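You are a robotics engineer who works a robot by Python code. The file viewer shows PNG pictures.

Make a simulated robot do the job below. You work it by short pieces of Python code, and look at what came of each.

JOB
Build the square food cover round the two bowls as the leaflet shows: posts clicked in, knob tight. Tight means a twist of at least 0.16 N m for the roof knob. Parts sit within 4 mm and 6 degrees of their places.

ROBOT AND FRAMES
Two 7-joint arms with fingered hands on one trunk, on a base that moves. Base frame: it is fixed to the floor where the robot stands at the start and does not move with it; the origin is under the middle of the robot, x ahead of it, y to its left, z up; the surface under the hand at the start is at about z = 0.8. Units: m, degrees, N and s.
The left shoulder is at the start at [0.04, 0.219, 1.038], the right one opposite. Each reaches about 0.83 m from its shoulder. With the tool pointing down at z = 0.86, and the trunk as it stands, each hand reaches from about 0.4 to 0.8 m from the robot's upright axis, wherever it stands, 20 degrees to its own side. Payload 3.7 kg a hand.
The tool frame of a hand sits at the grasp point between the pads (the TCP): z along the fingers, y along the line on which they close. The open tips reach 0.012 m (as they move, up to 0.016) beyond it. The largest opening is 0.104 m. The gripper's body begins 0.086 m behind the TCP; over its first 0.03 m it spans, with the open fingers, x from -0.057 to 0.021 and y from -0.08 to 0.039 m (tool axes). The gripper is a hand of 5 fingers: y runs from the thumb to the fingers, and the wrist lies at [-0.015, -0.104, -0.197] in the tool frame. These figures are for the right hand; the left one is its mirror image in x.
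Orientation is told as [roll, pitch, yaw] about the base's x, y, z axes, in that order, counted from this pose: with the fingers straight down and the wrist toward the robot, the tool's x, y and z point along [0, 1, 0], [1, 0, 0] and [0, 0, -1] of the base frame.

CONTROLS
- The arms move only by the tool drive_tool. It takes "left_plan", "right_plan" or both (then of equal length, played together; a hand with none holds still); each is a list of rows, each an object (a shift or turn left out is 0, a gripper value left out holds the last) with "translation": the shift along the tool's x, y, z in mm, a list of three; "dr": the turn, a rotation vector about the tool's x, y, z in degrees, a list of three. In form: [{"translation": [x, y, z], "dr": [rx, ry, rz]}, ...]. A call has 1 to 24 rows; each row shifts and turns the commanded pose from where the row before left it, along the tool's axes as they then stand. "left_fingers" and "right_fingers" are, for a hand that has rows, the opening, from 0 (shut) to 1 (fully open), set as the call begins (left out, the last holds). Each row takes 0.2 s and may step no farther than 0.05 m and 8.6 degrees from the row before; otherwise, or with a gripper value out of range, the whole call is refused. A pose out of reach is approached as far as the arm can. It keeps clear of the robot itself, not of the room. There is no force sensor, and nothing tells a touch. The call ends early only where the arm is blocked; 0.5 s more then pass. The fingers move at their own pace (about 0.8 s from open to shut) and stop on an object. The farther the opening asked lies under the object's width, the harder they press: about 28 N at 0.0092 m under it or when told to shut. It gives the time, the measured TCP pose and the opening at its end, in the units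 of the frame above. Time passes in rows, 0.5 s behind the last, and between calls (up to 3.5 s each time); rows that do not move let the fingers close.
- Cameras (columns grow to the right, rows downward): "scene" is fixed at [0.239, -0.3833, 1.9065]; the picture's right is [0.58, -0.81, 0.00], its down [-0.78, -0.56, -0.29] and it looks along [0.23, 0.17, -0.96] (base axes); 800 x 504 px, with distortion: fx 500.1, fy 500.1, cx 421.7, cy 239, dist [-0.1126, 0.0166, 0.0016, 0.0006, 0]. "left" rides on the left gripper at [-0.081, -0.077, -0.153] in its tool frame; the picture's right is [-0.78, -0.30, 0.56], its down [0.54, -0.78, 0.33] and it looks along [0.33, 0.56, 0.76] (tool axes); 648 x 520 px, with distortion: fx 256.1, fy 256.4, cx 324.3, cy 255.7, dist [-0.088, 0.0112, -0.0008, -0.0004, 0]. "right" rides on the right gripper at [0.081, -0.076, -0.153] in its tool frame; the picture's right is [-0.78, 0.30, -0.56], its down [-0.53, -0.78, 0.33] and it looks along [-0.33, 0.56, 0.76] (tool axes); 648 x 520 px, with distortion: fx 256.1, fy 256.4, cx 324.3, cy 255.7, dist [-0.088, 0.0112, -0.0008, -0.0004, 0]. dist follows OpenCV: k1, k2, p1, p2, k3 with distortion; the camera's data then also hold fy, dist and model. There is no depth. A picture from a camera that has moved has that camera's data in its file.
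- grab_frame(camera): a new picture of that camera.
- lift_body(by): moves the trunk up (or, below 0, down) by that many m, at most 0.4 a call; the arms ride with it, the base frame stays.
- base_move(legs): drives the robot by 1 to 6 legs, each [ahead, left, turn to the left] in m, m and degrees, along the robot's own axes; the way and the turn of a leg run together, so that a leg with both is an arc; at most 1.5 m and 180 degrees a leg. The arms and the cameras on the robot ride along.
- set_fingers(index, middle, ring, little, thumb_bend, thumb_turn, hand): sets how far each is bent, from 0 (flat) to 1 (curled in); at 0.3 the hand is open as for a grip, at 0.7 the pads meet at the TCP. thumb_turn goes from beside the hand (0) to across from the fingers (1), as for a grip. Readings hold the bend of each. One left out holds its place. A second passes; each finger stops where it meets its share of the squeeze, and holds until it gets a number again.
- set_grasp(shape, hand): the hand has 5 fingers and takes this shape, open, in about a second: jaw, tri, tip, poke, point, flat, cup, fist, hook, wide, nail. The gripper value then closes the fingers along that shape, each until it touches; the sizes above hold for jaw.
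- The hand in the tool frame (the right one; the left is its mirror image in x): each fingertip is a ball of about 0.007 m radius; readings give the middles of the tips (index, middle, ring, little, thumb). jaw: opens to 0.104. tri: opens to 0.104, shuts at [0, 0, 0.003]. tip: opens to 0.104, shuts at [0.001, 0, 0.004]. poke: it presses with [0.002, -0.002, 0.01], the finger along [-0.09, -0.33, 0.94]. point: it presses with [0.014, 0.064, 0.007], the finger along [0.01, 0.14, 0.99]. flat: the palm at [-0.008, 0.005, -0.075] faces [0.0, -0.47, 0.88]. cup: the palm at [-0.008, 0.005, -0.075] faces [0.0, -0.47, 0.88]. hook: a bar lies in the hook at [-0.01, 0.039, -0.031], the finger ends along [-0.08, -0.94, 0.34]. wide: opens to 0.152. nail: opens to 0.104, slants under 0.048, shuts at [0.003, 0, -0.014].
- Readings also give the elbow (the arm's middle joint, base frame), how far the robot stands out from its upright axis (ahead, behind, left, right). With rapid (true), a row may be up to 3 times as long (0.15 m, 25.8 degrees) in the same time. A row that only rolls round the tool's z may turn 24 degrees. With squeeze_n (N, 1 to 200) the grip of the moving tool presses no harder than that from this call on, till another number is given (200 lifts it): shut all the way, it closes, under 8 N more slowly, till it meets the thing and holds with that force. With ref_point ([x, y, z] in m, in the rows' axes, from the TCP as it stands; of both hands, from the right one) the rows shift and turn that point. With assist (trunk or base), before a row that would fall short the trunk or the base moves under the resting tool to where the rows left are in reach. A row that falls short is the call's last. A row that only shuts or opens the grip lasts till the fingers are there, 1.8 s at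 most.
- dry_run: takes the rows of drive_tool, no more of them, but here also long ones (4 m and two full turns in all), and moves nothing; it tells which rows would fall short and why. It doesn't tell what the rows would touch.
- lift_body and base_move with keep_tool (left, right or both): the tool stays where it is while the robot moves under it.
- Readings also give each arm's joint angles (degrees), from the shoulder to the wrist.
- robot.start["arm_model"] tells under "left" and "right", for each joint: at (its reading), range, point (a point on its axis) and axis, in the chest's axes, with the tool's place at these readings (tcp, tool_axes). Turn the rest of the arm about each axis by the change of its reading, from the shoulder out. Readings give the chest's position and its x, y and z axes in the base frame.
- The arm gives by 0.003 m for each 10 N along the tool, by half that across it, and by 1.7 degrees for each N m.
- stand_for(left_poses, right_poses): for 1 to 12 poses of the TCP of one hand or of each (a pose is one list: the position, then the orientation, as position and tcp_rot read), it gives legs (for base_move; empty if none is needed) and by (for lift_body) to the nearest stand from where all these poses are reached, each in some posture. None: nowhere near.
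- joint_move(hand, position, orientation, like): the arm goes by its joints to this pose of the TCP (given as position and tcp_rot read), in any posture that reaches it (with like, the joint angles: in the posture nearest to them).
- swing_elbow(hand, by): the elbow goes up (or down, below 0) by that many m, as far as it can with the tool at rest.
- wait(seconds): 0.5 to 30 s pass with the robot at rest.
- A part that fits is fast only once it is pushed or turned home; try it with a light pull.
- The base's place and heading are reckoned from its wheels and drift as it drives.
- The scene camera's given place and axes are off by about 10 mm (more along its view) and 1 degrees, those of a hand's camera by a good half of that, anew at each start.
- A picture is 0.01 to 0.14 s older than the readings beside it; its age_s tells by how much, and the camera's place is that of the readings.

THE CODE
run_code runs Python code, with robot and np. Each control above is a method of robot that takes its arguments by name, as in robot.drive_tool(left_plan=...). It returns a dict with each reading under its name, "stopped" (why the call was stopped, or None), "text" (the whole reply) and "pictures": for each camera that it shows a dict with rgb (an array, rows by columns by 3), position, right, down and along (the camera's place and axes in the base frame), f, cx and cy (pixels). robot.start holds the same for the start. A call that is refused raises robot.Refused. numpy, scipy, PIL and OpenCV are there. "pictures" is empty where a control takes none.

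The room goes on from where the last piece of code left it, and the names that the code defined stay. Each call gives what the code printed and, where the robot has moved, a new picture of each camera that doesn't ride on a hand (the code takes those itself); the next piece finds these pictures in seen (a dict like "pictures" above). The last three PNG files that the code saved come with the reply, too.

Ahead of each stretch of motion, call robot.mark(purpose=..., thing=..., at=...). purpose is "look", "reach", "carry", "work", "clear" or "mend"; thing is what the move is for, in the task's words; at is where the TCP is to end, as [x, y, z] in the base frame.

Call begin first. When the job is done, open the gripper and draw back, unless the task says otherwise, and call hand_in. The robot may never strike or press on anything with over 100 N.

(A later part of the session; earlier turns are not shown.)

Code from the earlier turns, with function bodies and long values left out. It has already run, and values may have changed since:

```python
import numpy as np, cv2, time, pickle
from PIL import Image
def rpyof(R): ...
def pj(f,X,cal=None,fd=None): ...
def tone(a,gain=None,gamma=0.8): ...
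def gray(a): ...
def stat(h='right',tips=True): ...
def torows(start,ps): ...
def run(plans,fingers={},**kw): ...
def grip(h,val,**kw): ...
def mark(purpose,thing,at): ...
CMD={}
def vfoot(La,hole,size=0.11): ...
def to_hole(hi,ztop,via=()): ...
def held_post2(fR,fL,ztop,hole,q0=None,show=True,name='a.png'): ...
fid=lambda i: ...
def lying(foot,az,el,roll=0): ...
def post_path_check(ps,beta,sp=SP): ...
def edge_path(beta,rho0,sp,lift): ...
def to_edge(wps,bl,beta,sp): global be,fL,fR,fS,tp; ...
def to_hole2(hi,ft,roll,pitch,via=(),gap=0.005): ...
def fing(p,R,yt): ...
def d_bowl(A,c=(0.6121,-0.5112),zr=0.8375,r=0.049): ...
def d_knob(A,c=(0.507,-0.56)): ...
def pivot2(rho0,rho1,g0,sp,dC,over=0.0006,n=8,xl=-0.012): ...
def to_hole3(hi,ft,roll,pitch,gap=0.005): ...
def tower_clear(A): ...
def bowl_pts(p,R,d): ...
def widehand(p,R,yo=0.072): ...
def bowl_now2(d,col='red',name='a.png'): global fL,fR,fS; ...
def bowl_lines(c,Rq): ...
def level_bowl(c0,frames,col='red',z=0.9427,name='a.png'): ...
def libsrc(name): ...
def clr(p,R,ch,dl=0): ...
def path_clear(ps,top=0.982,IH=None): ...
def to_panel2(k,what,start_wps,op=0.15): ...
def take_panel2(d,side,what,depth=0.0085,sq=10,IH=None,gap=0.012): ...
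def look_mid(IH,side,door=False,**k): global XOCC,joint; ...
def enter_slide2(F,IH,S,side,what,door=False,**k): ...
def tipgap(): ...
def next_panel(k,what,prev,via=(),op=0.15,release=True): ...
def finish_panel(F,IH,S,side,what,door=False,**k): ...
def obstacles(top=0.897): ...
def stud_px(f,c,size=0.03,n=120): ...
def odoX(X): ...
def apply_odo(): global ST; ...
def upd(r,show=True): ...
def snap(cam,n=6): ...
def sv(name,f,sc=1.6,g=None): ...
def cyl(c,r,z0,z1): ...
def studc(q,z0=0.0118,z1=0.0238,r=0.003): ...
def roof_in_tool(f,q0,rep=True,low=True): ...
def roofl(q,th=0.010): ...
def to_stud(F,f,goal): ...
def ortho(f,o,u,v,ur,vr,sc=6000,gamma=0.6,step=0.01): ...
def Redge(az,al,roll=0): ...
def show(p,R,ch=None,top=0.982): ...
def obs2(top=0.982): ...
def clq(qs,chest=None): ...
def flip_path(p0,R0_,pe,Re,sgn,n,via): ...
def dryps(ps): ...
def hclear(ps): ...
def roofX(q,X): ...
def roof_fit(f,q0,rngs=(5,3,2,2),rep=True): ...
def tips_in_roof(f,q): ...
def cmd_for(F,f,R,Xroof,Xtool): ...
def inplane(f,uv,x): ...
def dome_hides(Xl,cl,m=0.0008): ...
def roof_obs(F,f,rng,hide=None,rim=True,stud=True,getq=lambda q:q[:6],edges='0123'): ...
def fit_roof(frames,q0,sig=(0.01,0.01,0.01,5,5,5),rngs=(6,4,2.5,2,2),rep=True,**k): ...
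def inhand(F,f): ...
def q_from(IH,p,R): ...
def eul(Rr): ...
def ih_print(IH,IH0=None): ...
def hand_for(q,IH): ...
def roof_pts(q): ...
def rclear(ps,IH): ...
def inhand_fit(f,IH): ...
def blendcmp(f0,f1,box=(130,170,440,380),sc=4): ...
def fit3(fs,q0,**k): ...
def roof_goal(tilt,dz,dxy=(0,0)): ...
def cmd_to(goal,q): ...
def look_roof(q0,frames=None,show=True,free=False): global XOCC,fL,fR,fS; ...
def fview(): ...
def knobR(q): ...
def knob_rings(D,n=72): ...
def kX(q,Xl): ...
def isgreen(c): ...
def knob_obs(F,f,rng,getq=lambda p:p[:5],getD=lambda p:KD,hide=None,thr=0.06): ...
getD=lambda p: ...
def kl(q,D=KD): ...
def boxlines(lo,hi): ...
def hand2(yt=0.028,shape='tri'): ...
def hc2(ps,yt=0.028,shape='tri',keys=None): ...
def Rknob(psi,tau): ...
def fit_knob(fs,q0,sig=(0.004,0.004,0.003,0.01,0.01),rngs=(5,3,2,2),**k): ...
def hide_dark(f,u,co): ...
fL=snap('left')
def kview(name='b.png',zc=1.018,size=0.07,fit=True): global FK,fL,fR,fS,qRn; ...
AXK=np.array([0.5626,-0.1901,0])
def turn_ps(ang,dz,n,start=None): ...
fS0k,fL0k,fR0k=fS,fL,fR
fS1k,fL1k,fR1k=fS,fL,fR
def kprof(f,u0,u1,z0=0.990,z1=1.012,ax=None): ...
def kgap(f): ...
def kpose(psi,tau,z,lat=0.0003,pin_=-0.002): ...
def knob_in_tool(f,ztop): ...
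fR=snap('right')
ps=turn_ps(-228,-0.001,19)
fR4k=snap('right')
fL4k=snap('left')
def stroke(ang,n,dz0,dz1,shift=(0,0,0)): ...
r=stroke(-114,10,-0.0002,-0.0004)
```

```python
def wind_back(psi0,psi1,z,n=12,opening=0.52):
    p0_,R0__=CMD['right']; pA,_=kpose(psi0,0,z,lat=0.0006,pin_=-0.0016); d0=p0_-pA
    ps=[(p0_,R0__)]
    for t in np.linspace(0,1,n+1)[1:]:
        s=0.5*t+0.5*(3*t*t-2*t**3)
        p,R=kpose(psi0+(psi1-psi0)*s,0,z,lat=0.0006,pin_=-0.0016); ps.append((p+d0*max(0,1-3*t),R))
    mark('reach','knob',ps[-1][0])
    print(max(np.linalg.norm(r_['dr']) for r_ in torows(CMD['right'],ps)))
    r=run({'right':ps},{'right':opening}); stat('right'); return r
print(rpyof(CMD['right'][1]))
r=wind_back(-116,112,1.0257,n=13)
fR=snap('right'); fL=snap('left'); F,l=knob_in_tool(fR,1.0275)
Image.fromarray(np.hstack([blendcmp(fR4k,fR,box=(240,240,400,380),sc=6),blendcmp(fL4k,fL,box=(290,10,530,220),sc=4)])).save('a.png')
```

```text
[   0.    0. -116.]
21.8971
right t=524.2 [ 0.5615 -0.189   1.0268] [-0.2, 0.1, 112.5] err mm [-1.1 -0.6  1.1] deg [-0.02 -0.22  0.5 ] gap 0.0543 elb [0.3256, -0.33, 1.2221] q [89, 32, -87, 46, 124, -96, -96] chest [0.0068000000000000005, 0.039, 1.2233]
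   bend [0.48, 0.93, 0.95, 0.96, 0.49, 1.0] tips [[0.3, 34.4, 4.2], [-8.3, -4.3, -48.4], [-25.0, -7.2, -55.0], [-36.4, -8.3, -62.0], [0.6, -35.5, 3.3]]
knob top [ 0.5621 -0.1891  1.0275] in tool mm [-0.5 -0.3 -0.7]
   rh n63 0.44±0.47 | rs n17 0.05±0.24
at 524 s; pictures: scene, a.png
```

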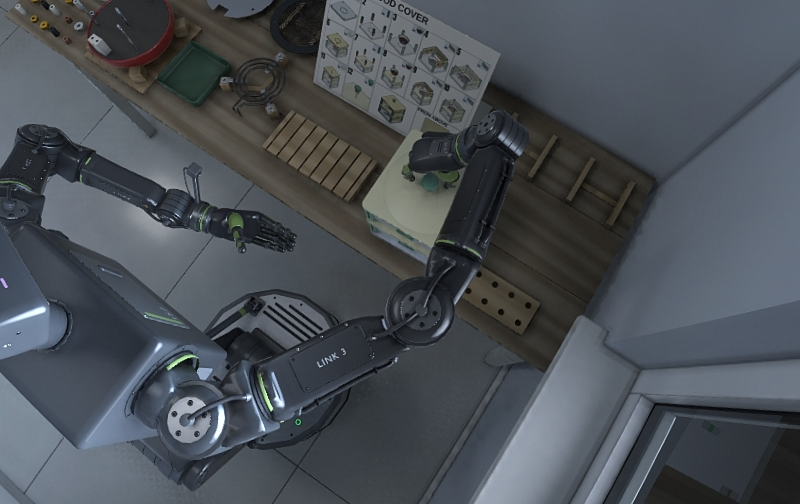

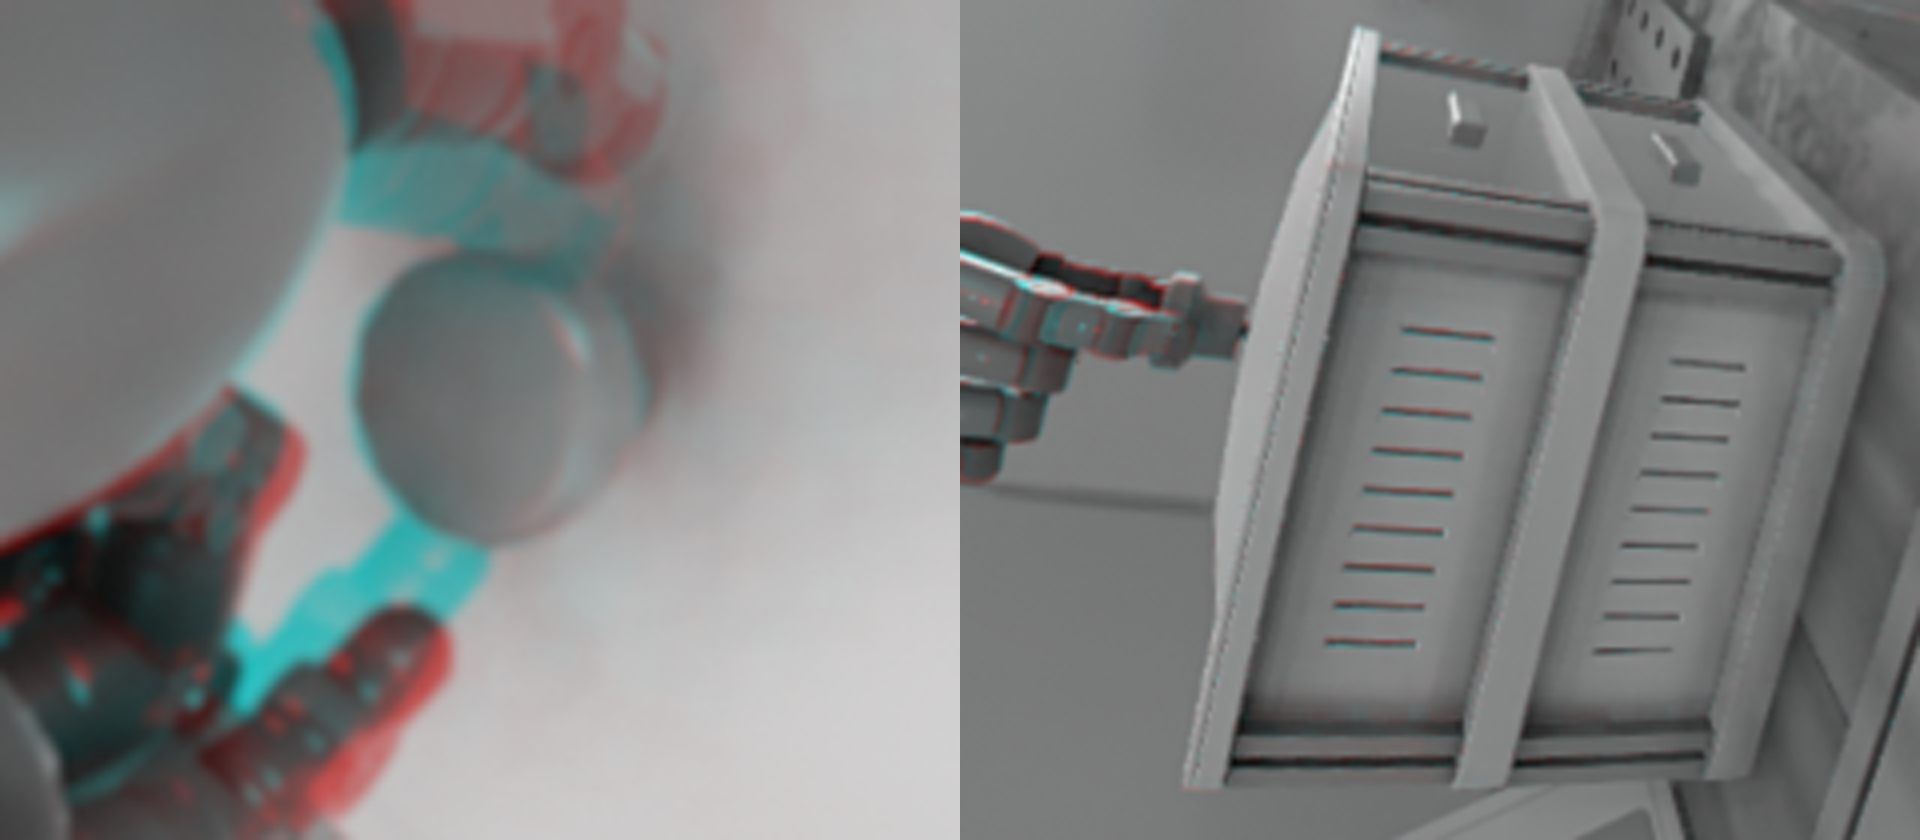

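```python
mark('work','knob',kpose(-116,0,1.0238)[0])
grip('right',0.0,squeeze_n=10); stat('right')
fR5k=snap('right'); fL5k=snap('left')
r=stroke(-228,19,-0.0012,-0.0009)
kview(size=0.06,zc=1.012); print(kgap(fL).tolist())
Image.fromarray(np.hstack([blendcmp(fR5k,fR,box=(240,240,400,380),sc=6),blendcmp(fL4k,fL,box=(290,10,530,220),sc=4)])).save('a.png')
```

```text
right t=525.7 [ 0.562  -0.189   1.0267] [-0.1, 0.2, 112.2] err mm [-0.6 -0.6  1. ] deg [-0.15 -0.17  0.2 ] gap 0.0293 elb [0.3243, -0.3304, 1.2211] q [89, 32, -87, 46, 124, -96, -96] chest [0.0068000000000000005, 0.0391, 1.2233]
   bend [0.6, 0.95, 0.97, 0.98, 0.58, 1.0] tips [[1.2, 18.6, 4.3], [-7.5, -3.3, -50.4], [-24.4, -6.4, -58.5], [-35.7, -7.8, -63.4], [1.5, -22.9, 3.6]]
right t=529.9 [ 0.5619 -0.1905  1.0246] [0.3, -0.3, -115.8] err mm [0.5 0.8 1. ] deg [-0.4  -0.14  0.2 ] gap 0.0282 elb [0.3473, -0.24759999999999996, 1.2806] q [102, 16, -116, 57, 95, -111, 151] chest [0.0063, 0.039, 1.2187]
   bend [0.6, 1.0, 1.0, 1.0, 0.58, 1.0] tips [[-0.3, 18.4, 3.9], [-7.7, -2.9, -57.6], [-24.9, -4.3, -65.0], [-37.7, -6.4, -69.7], [0.4, -23.2, 2.9]]
roof [ 0.5598 -0.1903  0.9847  0.4475  0.0396  4.4089]
[[0.9976, 0.9999, 2.275], [0.9979, 0.9998, 1.875]]
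at 530 s; pictures: scene, b.png, a.png
```

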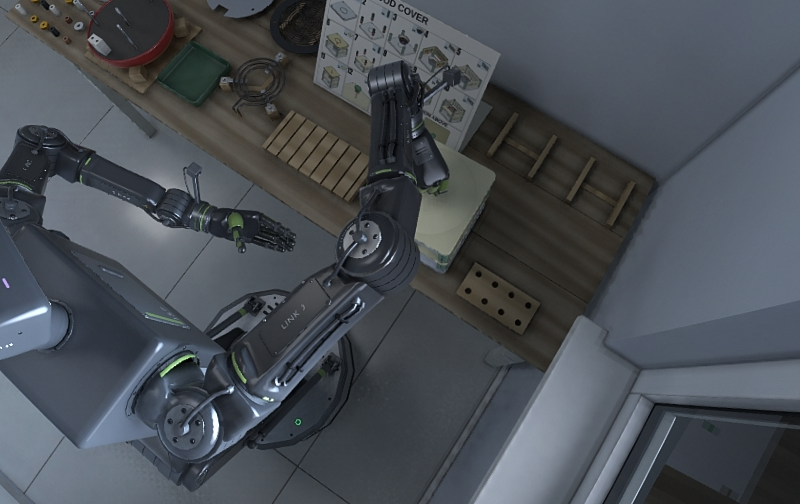

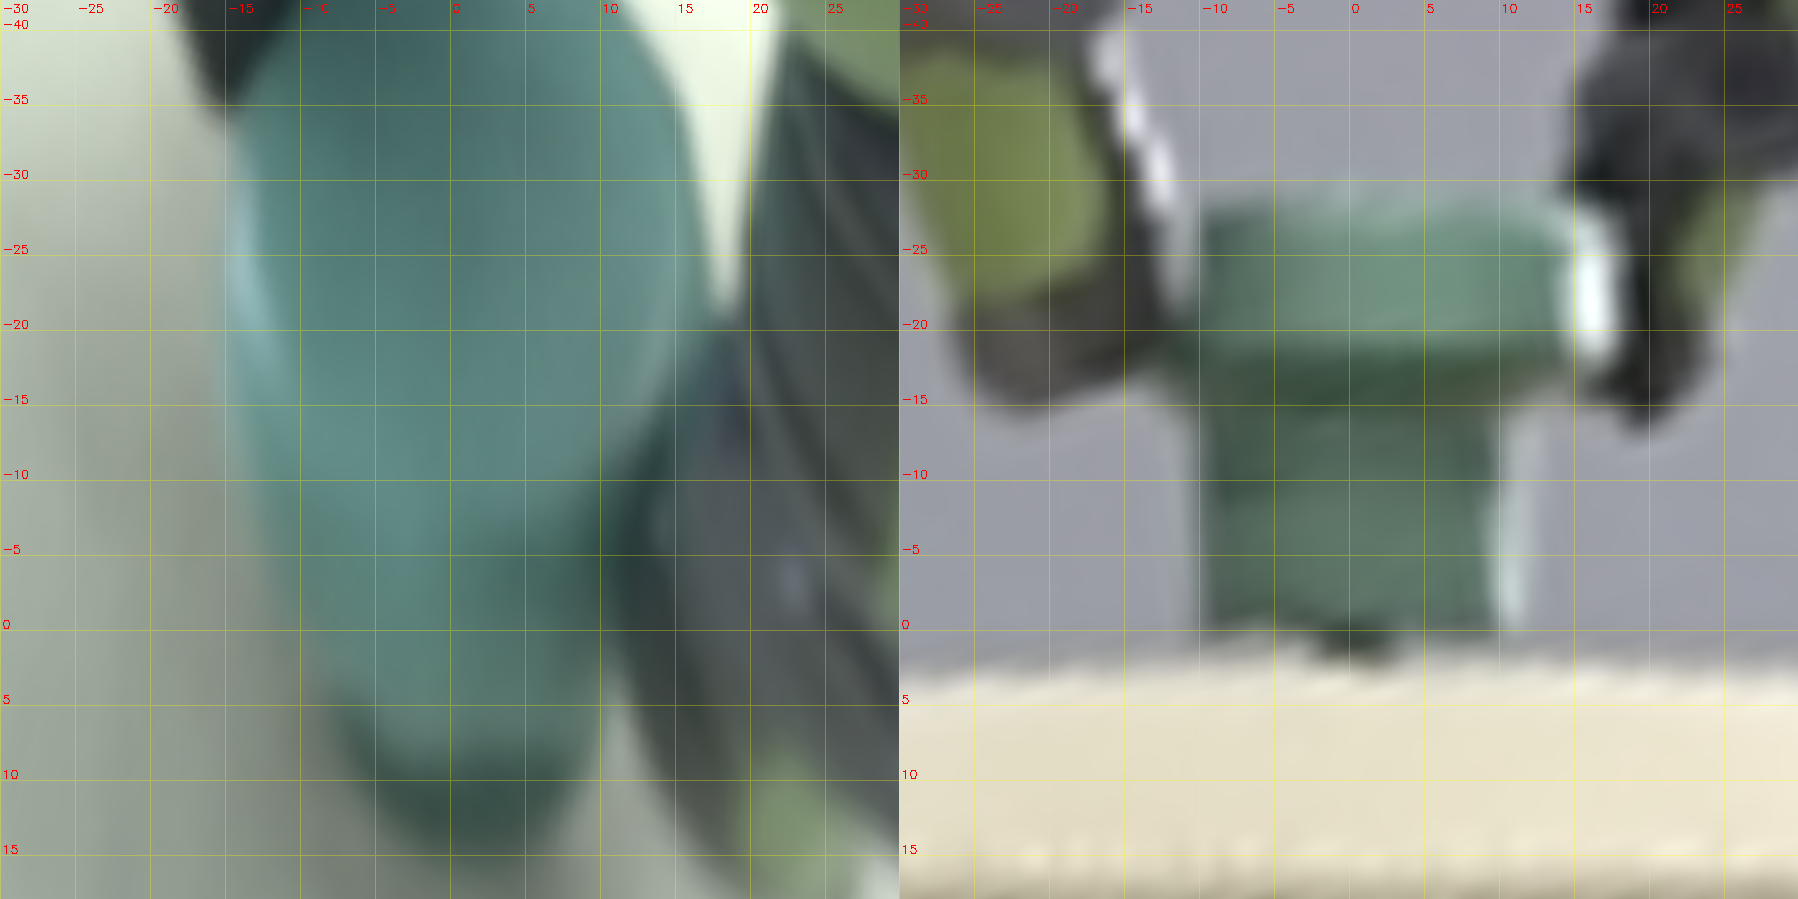

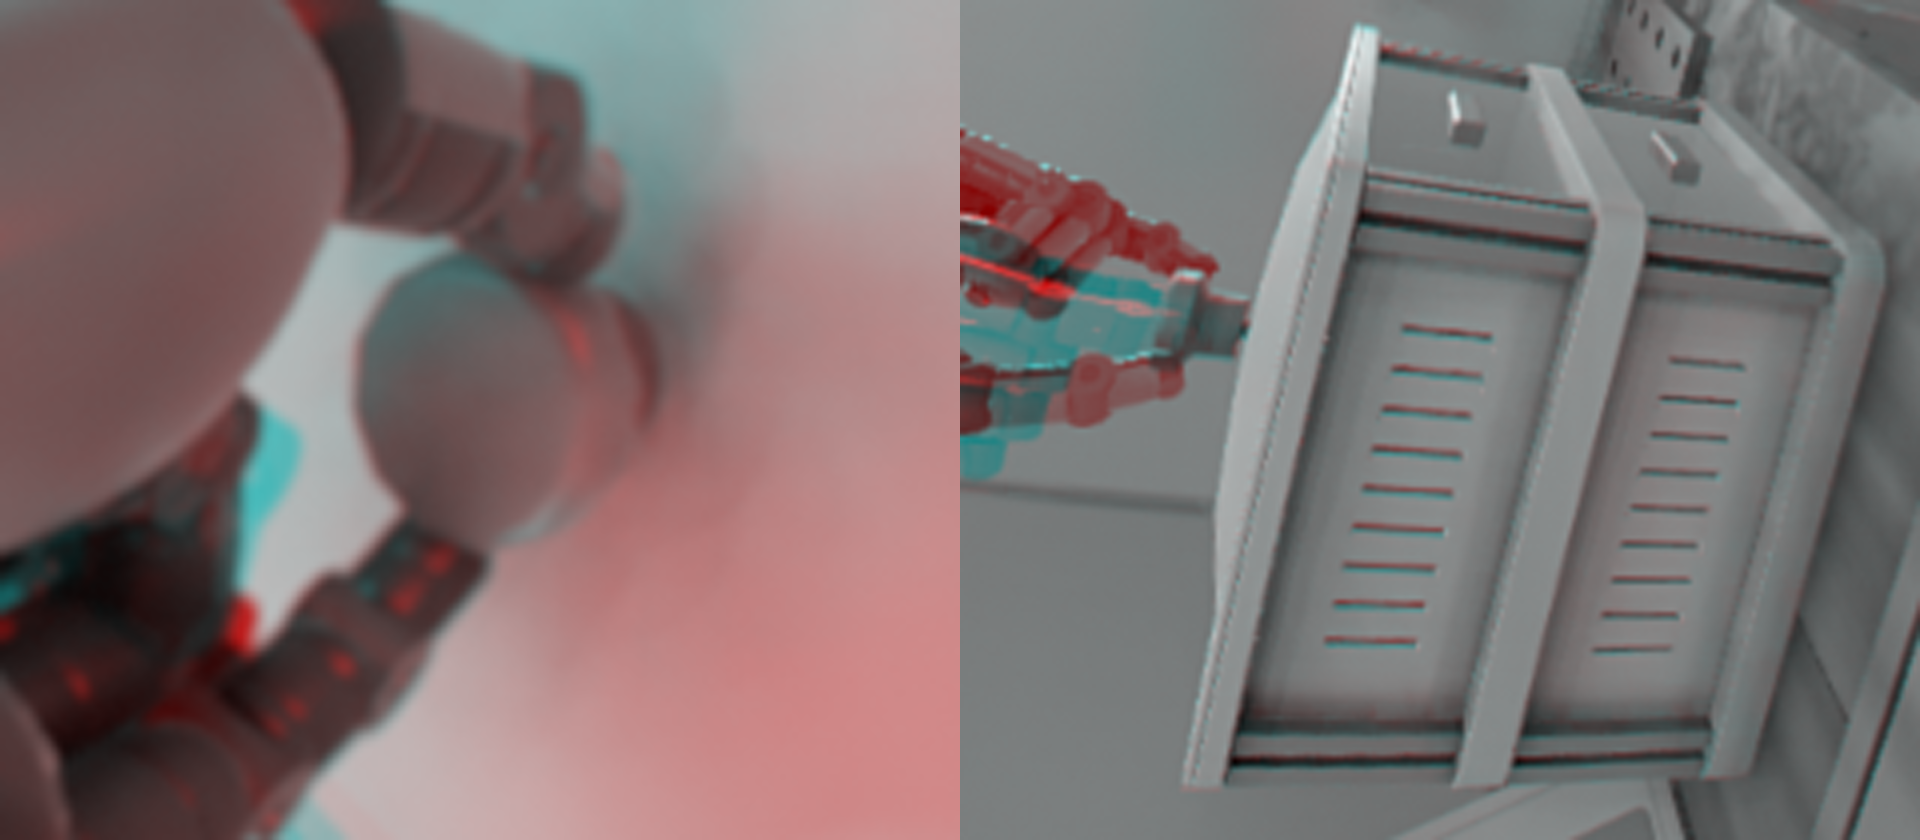

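```python
def edge_z(f,u0,u1,zc,w=0.004):
    zs,C=kprof(f,u0,u1,zc-w,zc+w); L_=(C/255.)**2.2; a_=L_[:8].mean(0); b_=L_[-8:].mean(0)
    t=((L_-b_)@(a_-b_))/((a_-b_)@(a_-b_)); return zs[0]+np.clip(t,-0.2,1.2).sum()*0.0001
def kheight(f):
    zd=np.mean([edge_z(f,s*0.018-0.004,s*0.018+0.004,0.9975) for s in(-1,1)]); zd=np.mean([edge_z(f,s*0.018-0.004,s*0.018+0.004,zd) for s in(-1,1)])
    zt=edge_z(f,-0.005,0.005,1.029); zt=edge_z(f,-0.005,0.005,zt); return round(zd,5),round(zt,5),round((zt-zd)*1000,2)
print(kheight(fL1k),kheight(fL)); fL6k=fL; fR6k=fR
def kcrop(f,sc=16):
    u=pj(f,np.array([[AXK[0],AXK[1],1.008]]))[0]; x,y=int(u[0]),int(u[1]); a=tone(f['img'],None,0.8)[y-20:y+20,x-20:x+20]
    return np.rot90(cv2.resize(a,None,fx=sc,fy=sc,interpolation=cv2.INTER_CUBIC))
Image.fromarray(np.hstack([kcrop(f) for f in (fL1k,fL5k,fL6k)])).save('a.png')
```

```text
(np.float64(0.99743), np.float64(1.03008), np.float64(32.65)) (np.float64(0.99745), np.float64(1.02764), np.float64(30.19))
at 530 s; pictures: a.png
```

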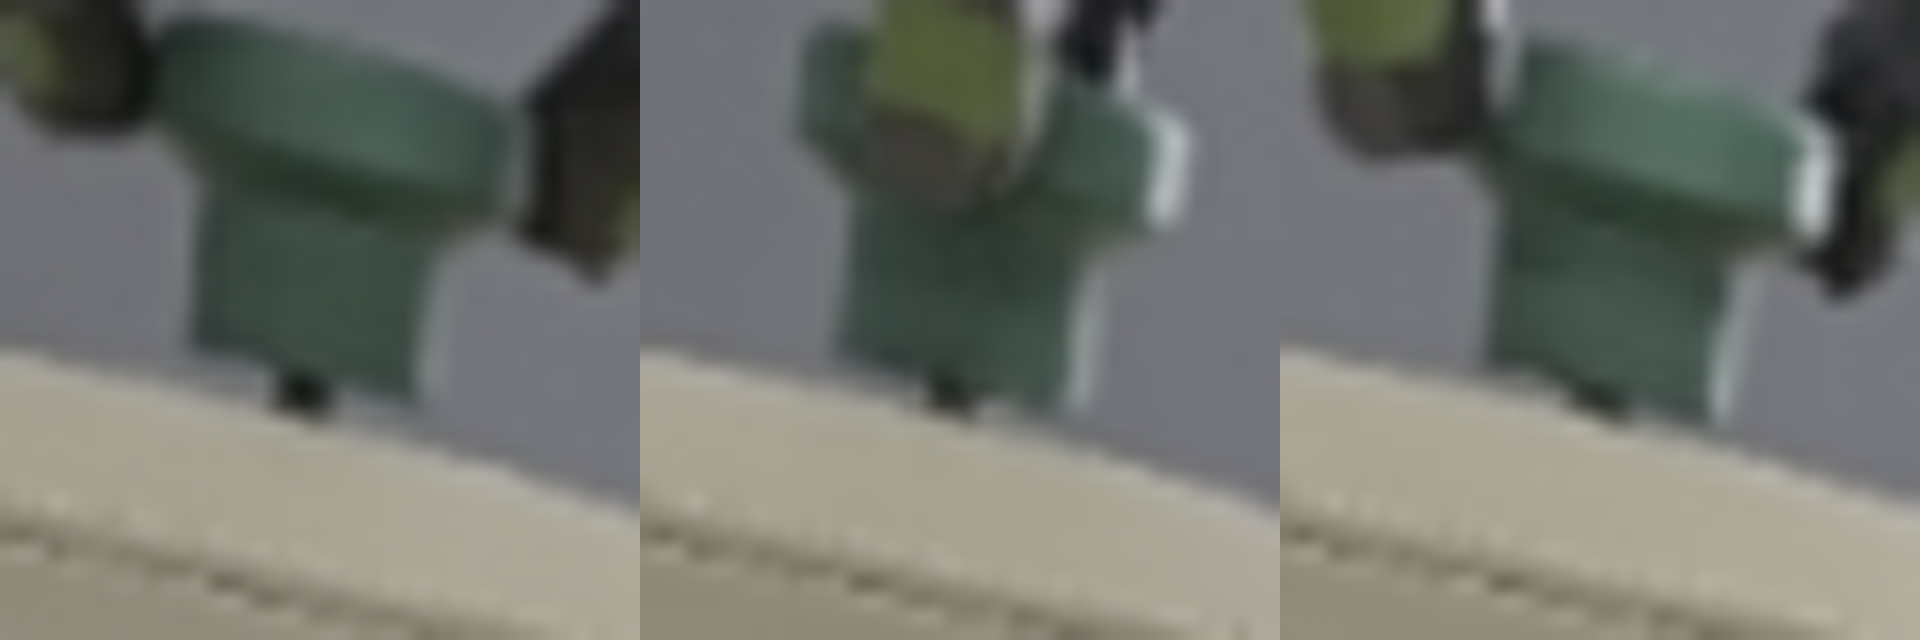

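```python
AXK=np.array([0.5622,-0.1900,0])
r=wind_back(-116,112,1.0249,n=13)
fR=snap('right'); F,l=knob_in_tool(fR,1.0266)
if abs(l[0])<0.002 and abs(l[1]+0.001)<0.002:
    mark('work','knob',kpose(-116,0,1.0228)[0])
    grip('right',0.0,squeeze_n=10); stat('right')
    fR7k=snap('right'); fL7k=snap('left')
    r=stroke(-168,14,-0.0012,-0.0007)
    kview(size=0.06,zc=1.012); print(kheight(fL))
    Image.fromarray(np.hstack([blendcmp(fR7k,fR,box=(240,240,400,380),sc=6),blendcmp(fL4k,fL,box=(290,10,530,220),sc=4)])).save('a.png')
```

```text
21.8971
right t=534.2 [ 0.5613 -0.1877  1.0253] [-0.2, -0.6, 112.3] err mm [-0.9  0.6  0.4] deg [0.63 0.04 0.3 ] gap 0.0545 elb [0.3242, -0.3293, 1.2208] q [89, 32, -87, 46, 125, -96, -96] chest [0.0063, 0.0394, 1.2211]
   bend [0.49, 0.93, 0.95, 0.96, 0.49, 1.0] tips [[-0.7, 34.1, 3.0], [-8.7, -4.2, -47.0], [-25.4, -7.2, -56.4], [-37.7, -8.4, -61.8], [-0.3, -35.1, 3.0]]
knob top [ 0.5628 -0.1894  1.0266] in tool mm [-0.7 -2.1 -1.3]
   rh n62 0.48±0.42 | rs n17 -0.05±0.16
right t=536.1 [ 0.5624 -0.1878  1.0256] [-0.2, -0.1, 112.3] err mm [0.2 0.5 0.7] deg [ 0.17 -0.15  0.3 ] gap 0.0281 elb [0.3241, -0.3299, 1.2236] q [90, 32, -88, 46, 125, -96, -96] chest [0.0050000000000000044, 0.038, 1.2218]
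   bend [0.6, 0.96, 0.98, 0.99, 0.58, 1.0] tips [[-0.3, 18.5, 4.6], [-8.9, -3.9, -51.7], [-25.5, -7.1, -60.1], [-36.1, -8.1, -65.9], [-0.5, -23.2, 2.6]]
right t=539.3 [ 0.563  -0.1921  1.0253] [0.0, -0.4, -55.9] err mm [ 0.4 -0.4  2.3] deg [-0.33 -0.22  0.1 ] gap 0.0285 elb [0.3107, -0.3412, 1.2741] q [103, 34, -108, 93, 66, -94, 114] chest [0.005299999999999999, 0.0389, 1.2182]
   bend [0.6, 1.0, 1.0, 1.0, 0.58, 1.0] tips [[-0.3, 18.5, 4.6], [-8.7, -3.7, -58.2], [-25.1, -4.5, -66.0], [-36.8, -6.2, -71.4], [1.3, -21.7, 3.1]]
roof [ 0.5613 -0.1901  0.985  -0.2552  0.114   4.1641]
(np.float64(0.99719), np.float64(1.02353), np.float64(26.34))
at 539 s; pictures: scene, b.png, a.png
```

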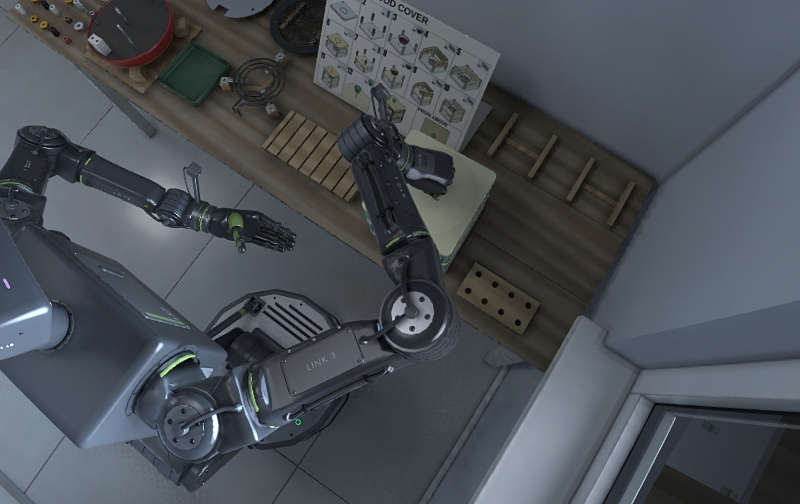

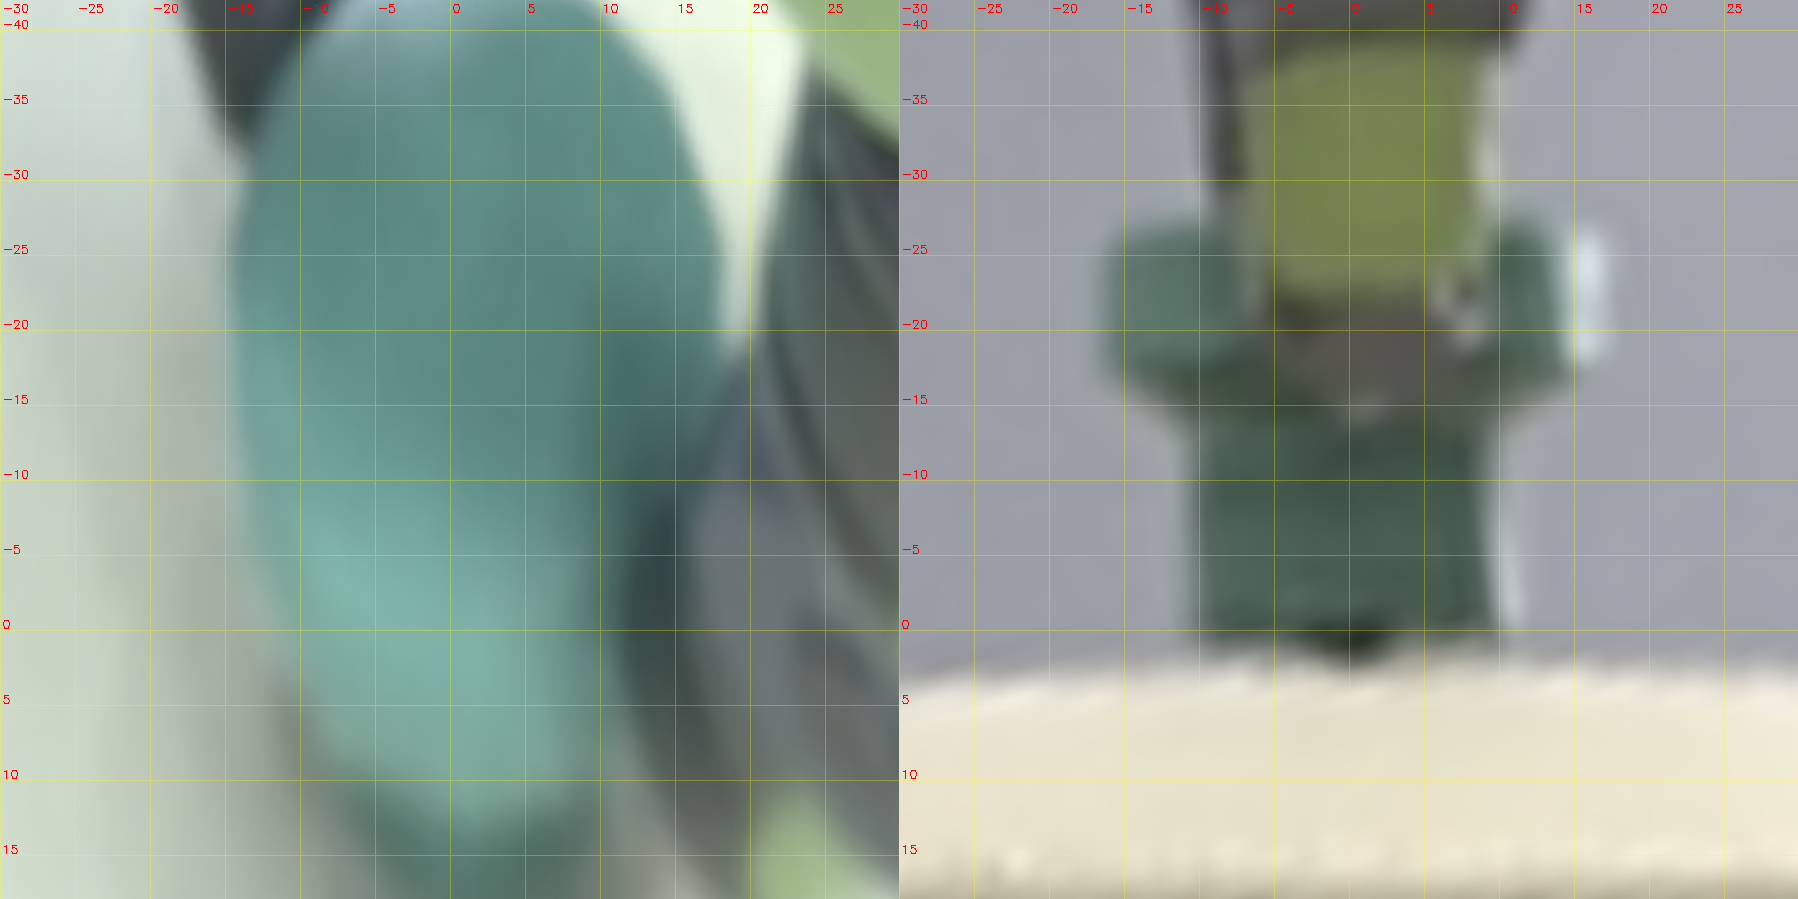

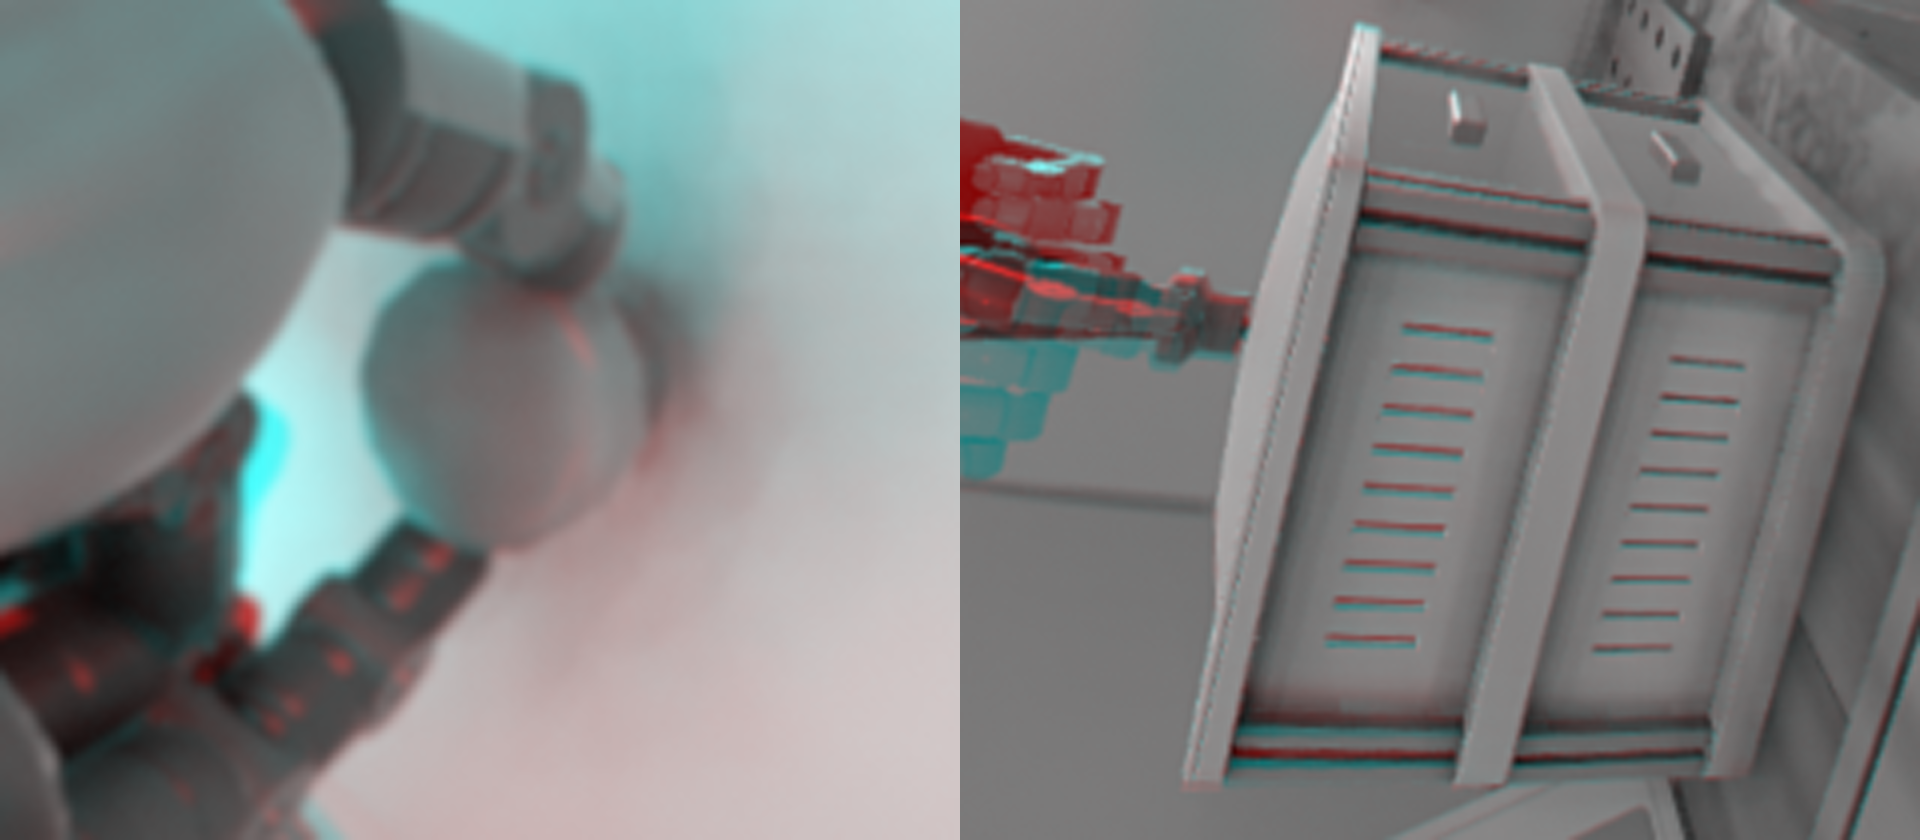

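```python
fR8k=fR; fL8k=fL
r=stroke(-60,6,0.0,-0.0002)
kview(size=0.06,zc=1.012); print(kheight(fL))
Image.fromarray(np.hstack([blendcmp(fR8k,fR,box=(240,240,400,380),sc=6),blendcmp(fL8k,fL,box=(290,10,530,220),sc=4)])).save('a.png')
```

```text
right t=540.9 [ 0.5588 -0.191   1.0253] [0.4, -0.4, -115.8] err mm [-2.2  0.2  2.5] deg [-0.53 -0.19  0.2 ] gap 0.0291 elb [0.3485, -0.2442, 1.28] q [103, 16, -117, 58, 96, -110, 152] chest [0.006599999999999995, 0.041, 1.2203]
   bend [0.6, 1.0, 1.0, 1.0, 0.58, 1.0] tips [[-0.3, 18.5, 4.6], [-8.7, -3.7, -58.2], [-25.1, -4.5, -66.0], [-36.8, -6.2, -71.4], [0.6, -22.1, 2.8]]
roof [ 0.5595 -0.1894  0.9851 -0.661   0.3828  4.4869]
(np.float64(0.99631), np.float64(1.02638), np.float64(30.07))
at 541 s; pictures: scene, b.png, a.png
```

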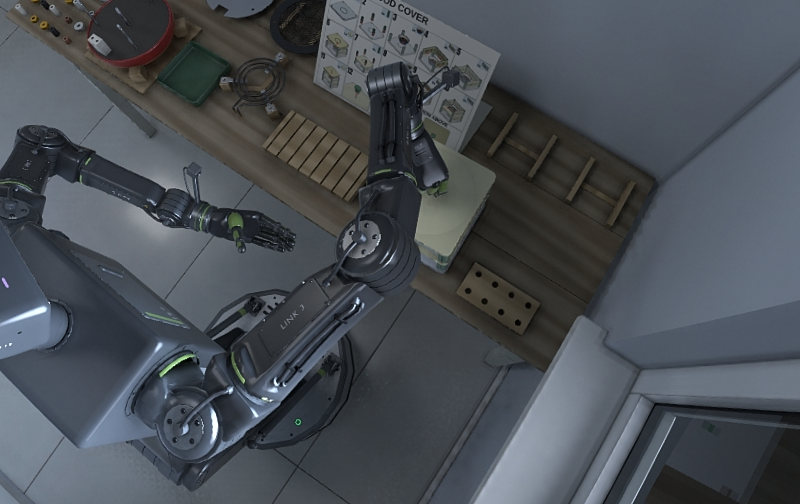

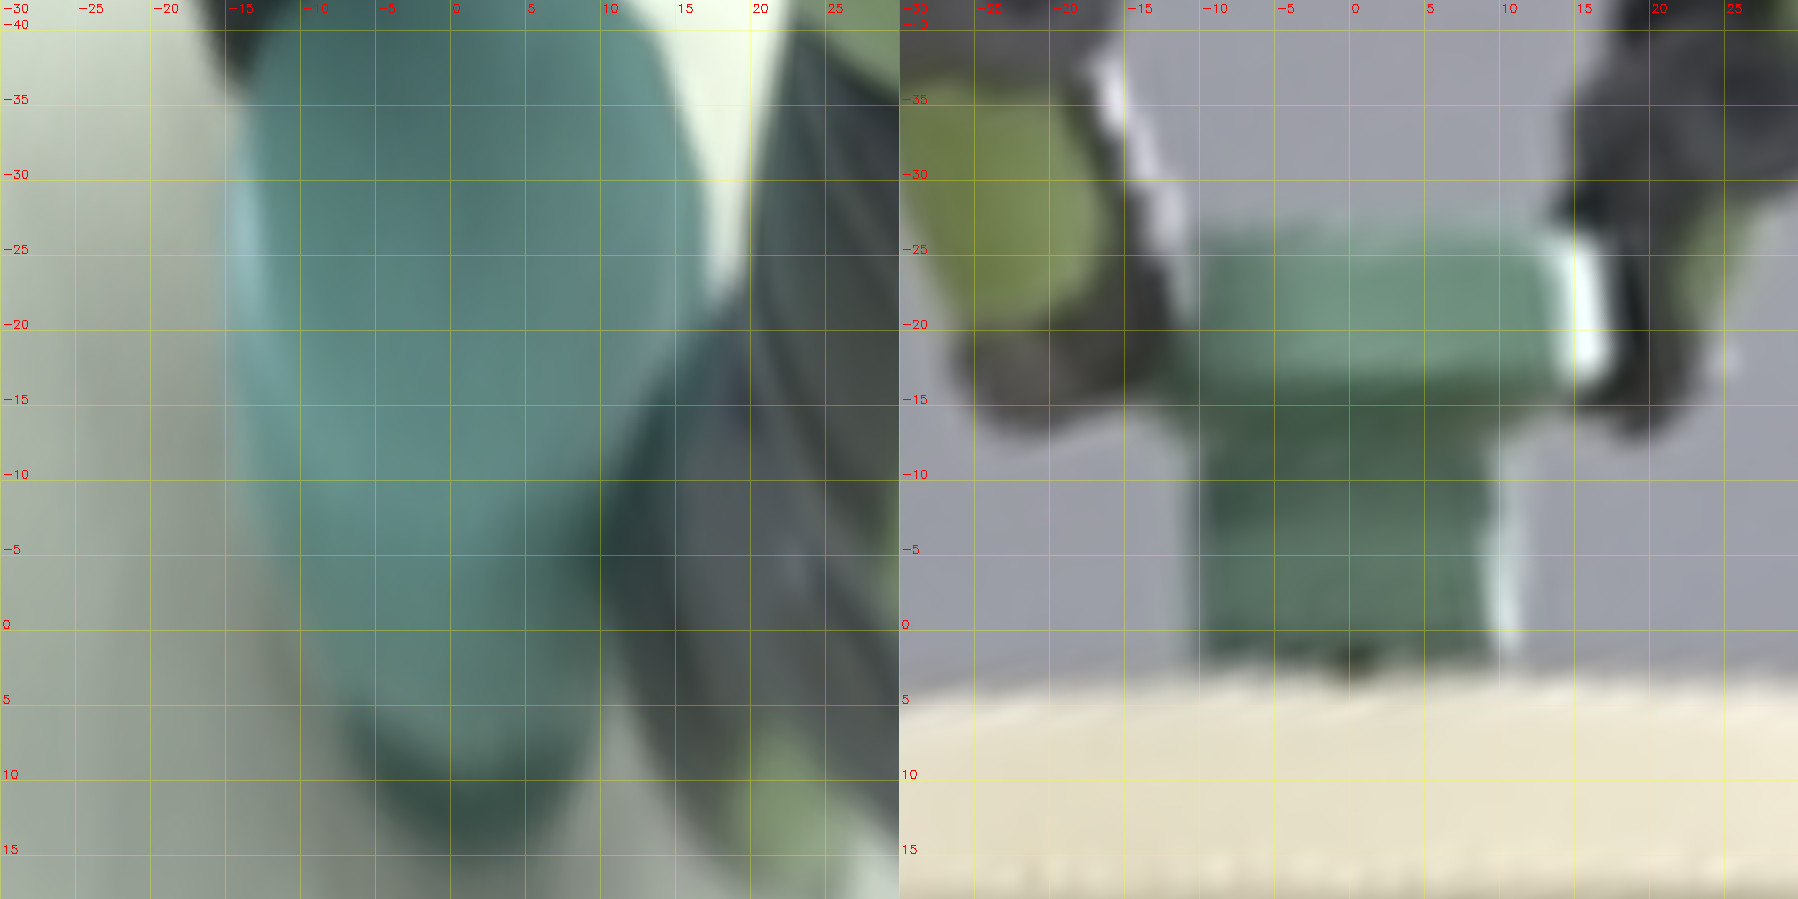

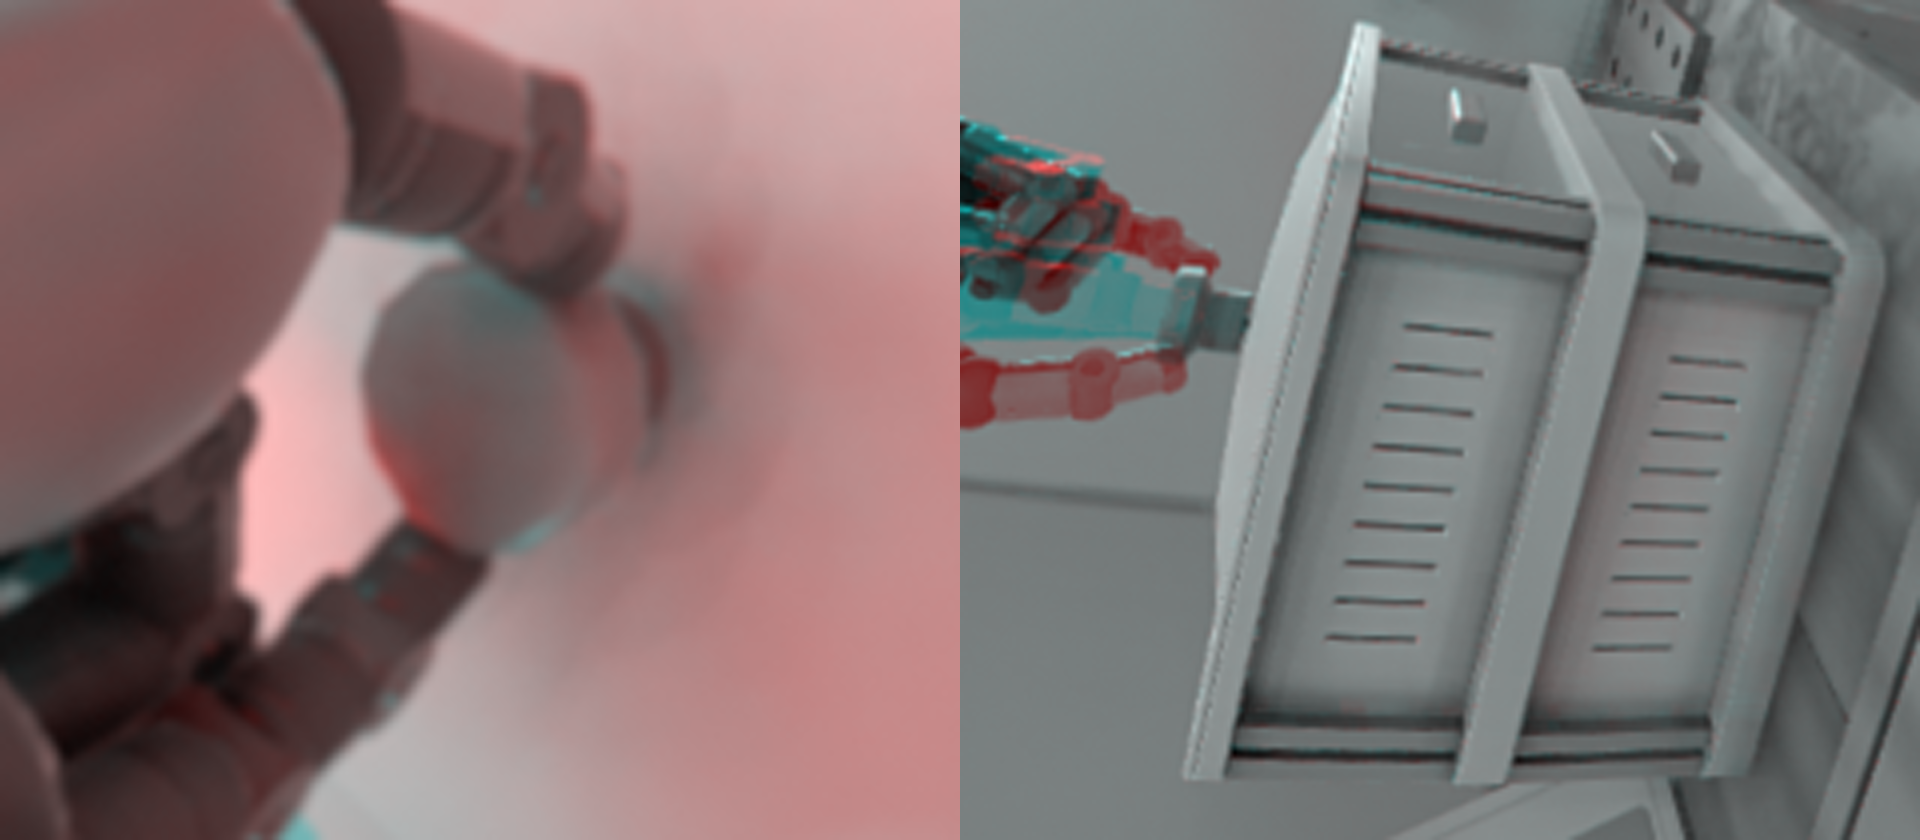

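```python
fR9k=fR; fL9k=fL
AXK=np.array([0.5614,-0.1900,0])
r=wind_back(-116,100,1.0241,n=12)
fR=snap('right'); F,l=knob_in_tool(fR,1.0257)
fL=snap('left'); fS=snap('scene')
def scn(f0,f1,box=(340,110,520,290),sc=5):
    x0,y0,x1,y1=box; a=gray(tone(f0['img'],None,0.7).astype(float))[y0:y1,x0:x1]; b=gray(tone(f1['img'],None,0.7).astype(float))[y0:y1,x0:x1]
    return cv2.resize(np.dstack([a,b,b]).astype(np.uint8),None,fx=sc,fy=sc,interpolation=cv2.INTER_CUBIC)
Image.fromarray(np.hstack([scn(fS0k,fS),blendcmp(fL4k,fL,box=(290,0,515,225),sc=4)])).save('a.png')
```

```text
22.375
right t=545.0 [ 0.5596 -0.1871  1.0233] [-0.2, 0.0, 100.2] err mm [-2.1  1.2 -0.8] deg [ 0.04 -0.2   0.2 ] gap 0.0535 elb [0.3036, -0.3591, 1.2158] q [88, 38, -85, 56, 123, -87, -83] chest [0.005899999999999989, 0.0397, 1.2216]
   bend [0.49, 0.93, 0.95, 0.96, 0.49, 1.0] tips [[0.2, 33.3, 4.5], [-9.5, -3.4, -48.3], [-25.0, -6.9, -55.8], [-37.5, -8.6, -61.6], [0.6, -35.2, 2.7]]
knob top [ 0.5629 -0.1883  1.0257] in tool mm [-3.1 -1.7 -2.4]
   rh n62 0.30±0.44 | rs n18 -0.28±0.29
at 545 s; pictures: scene, a.png
```

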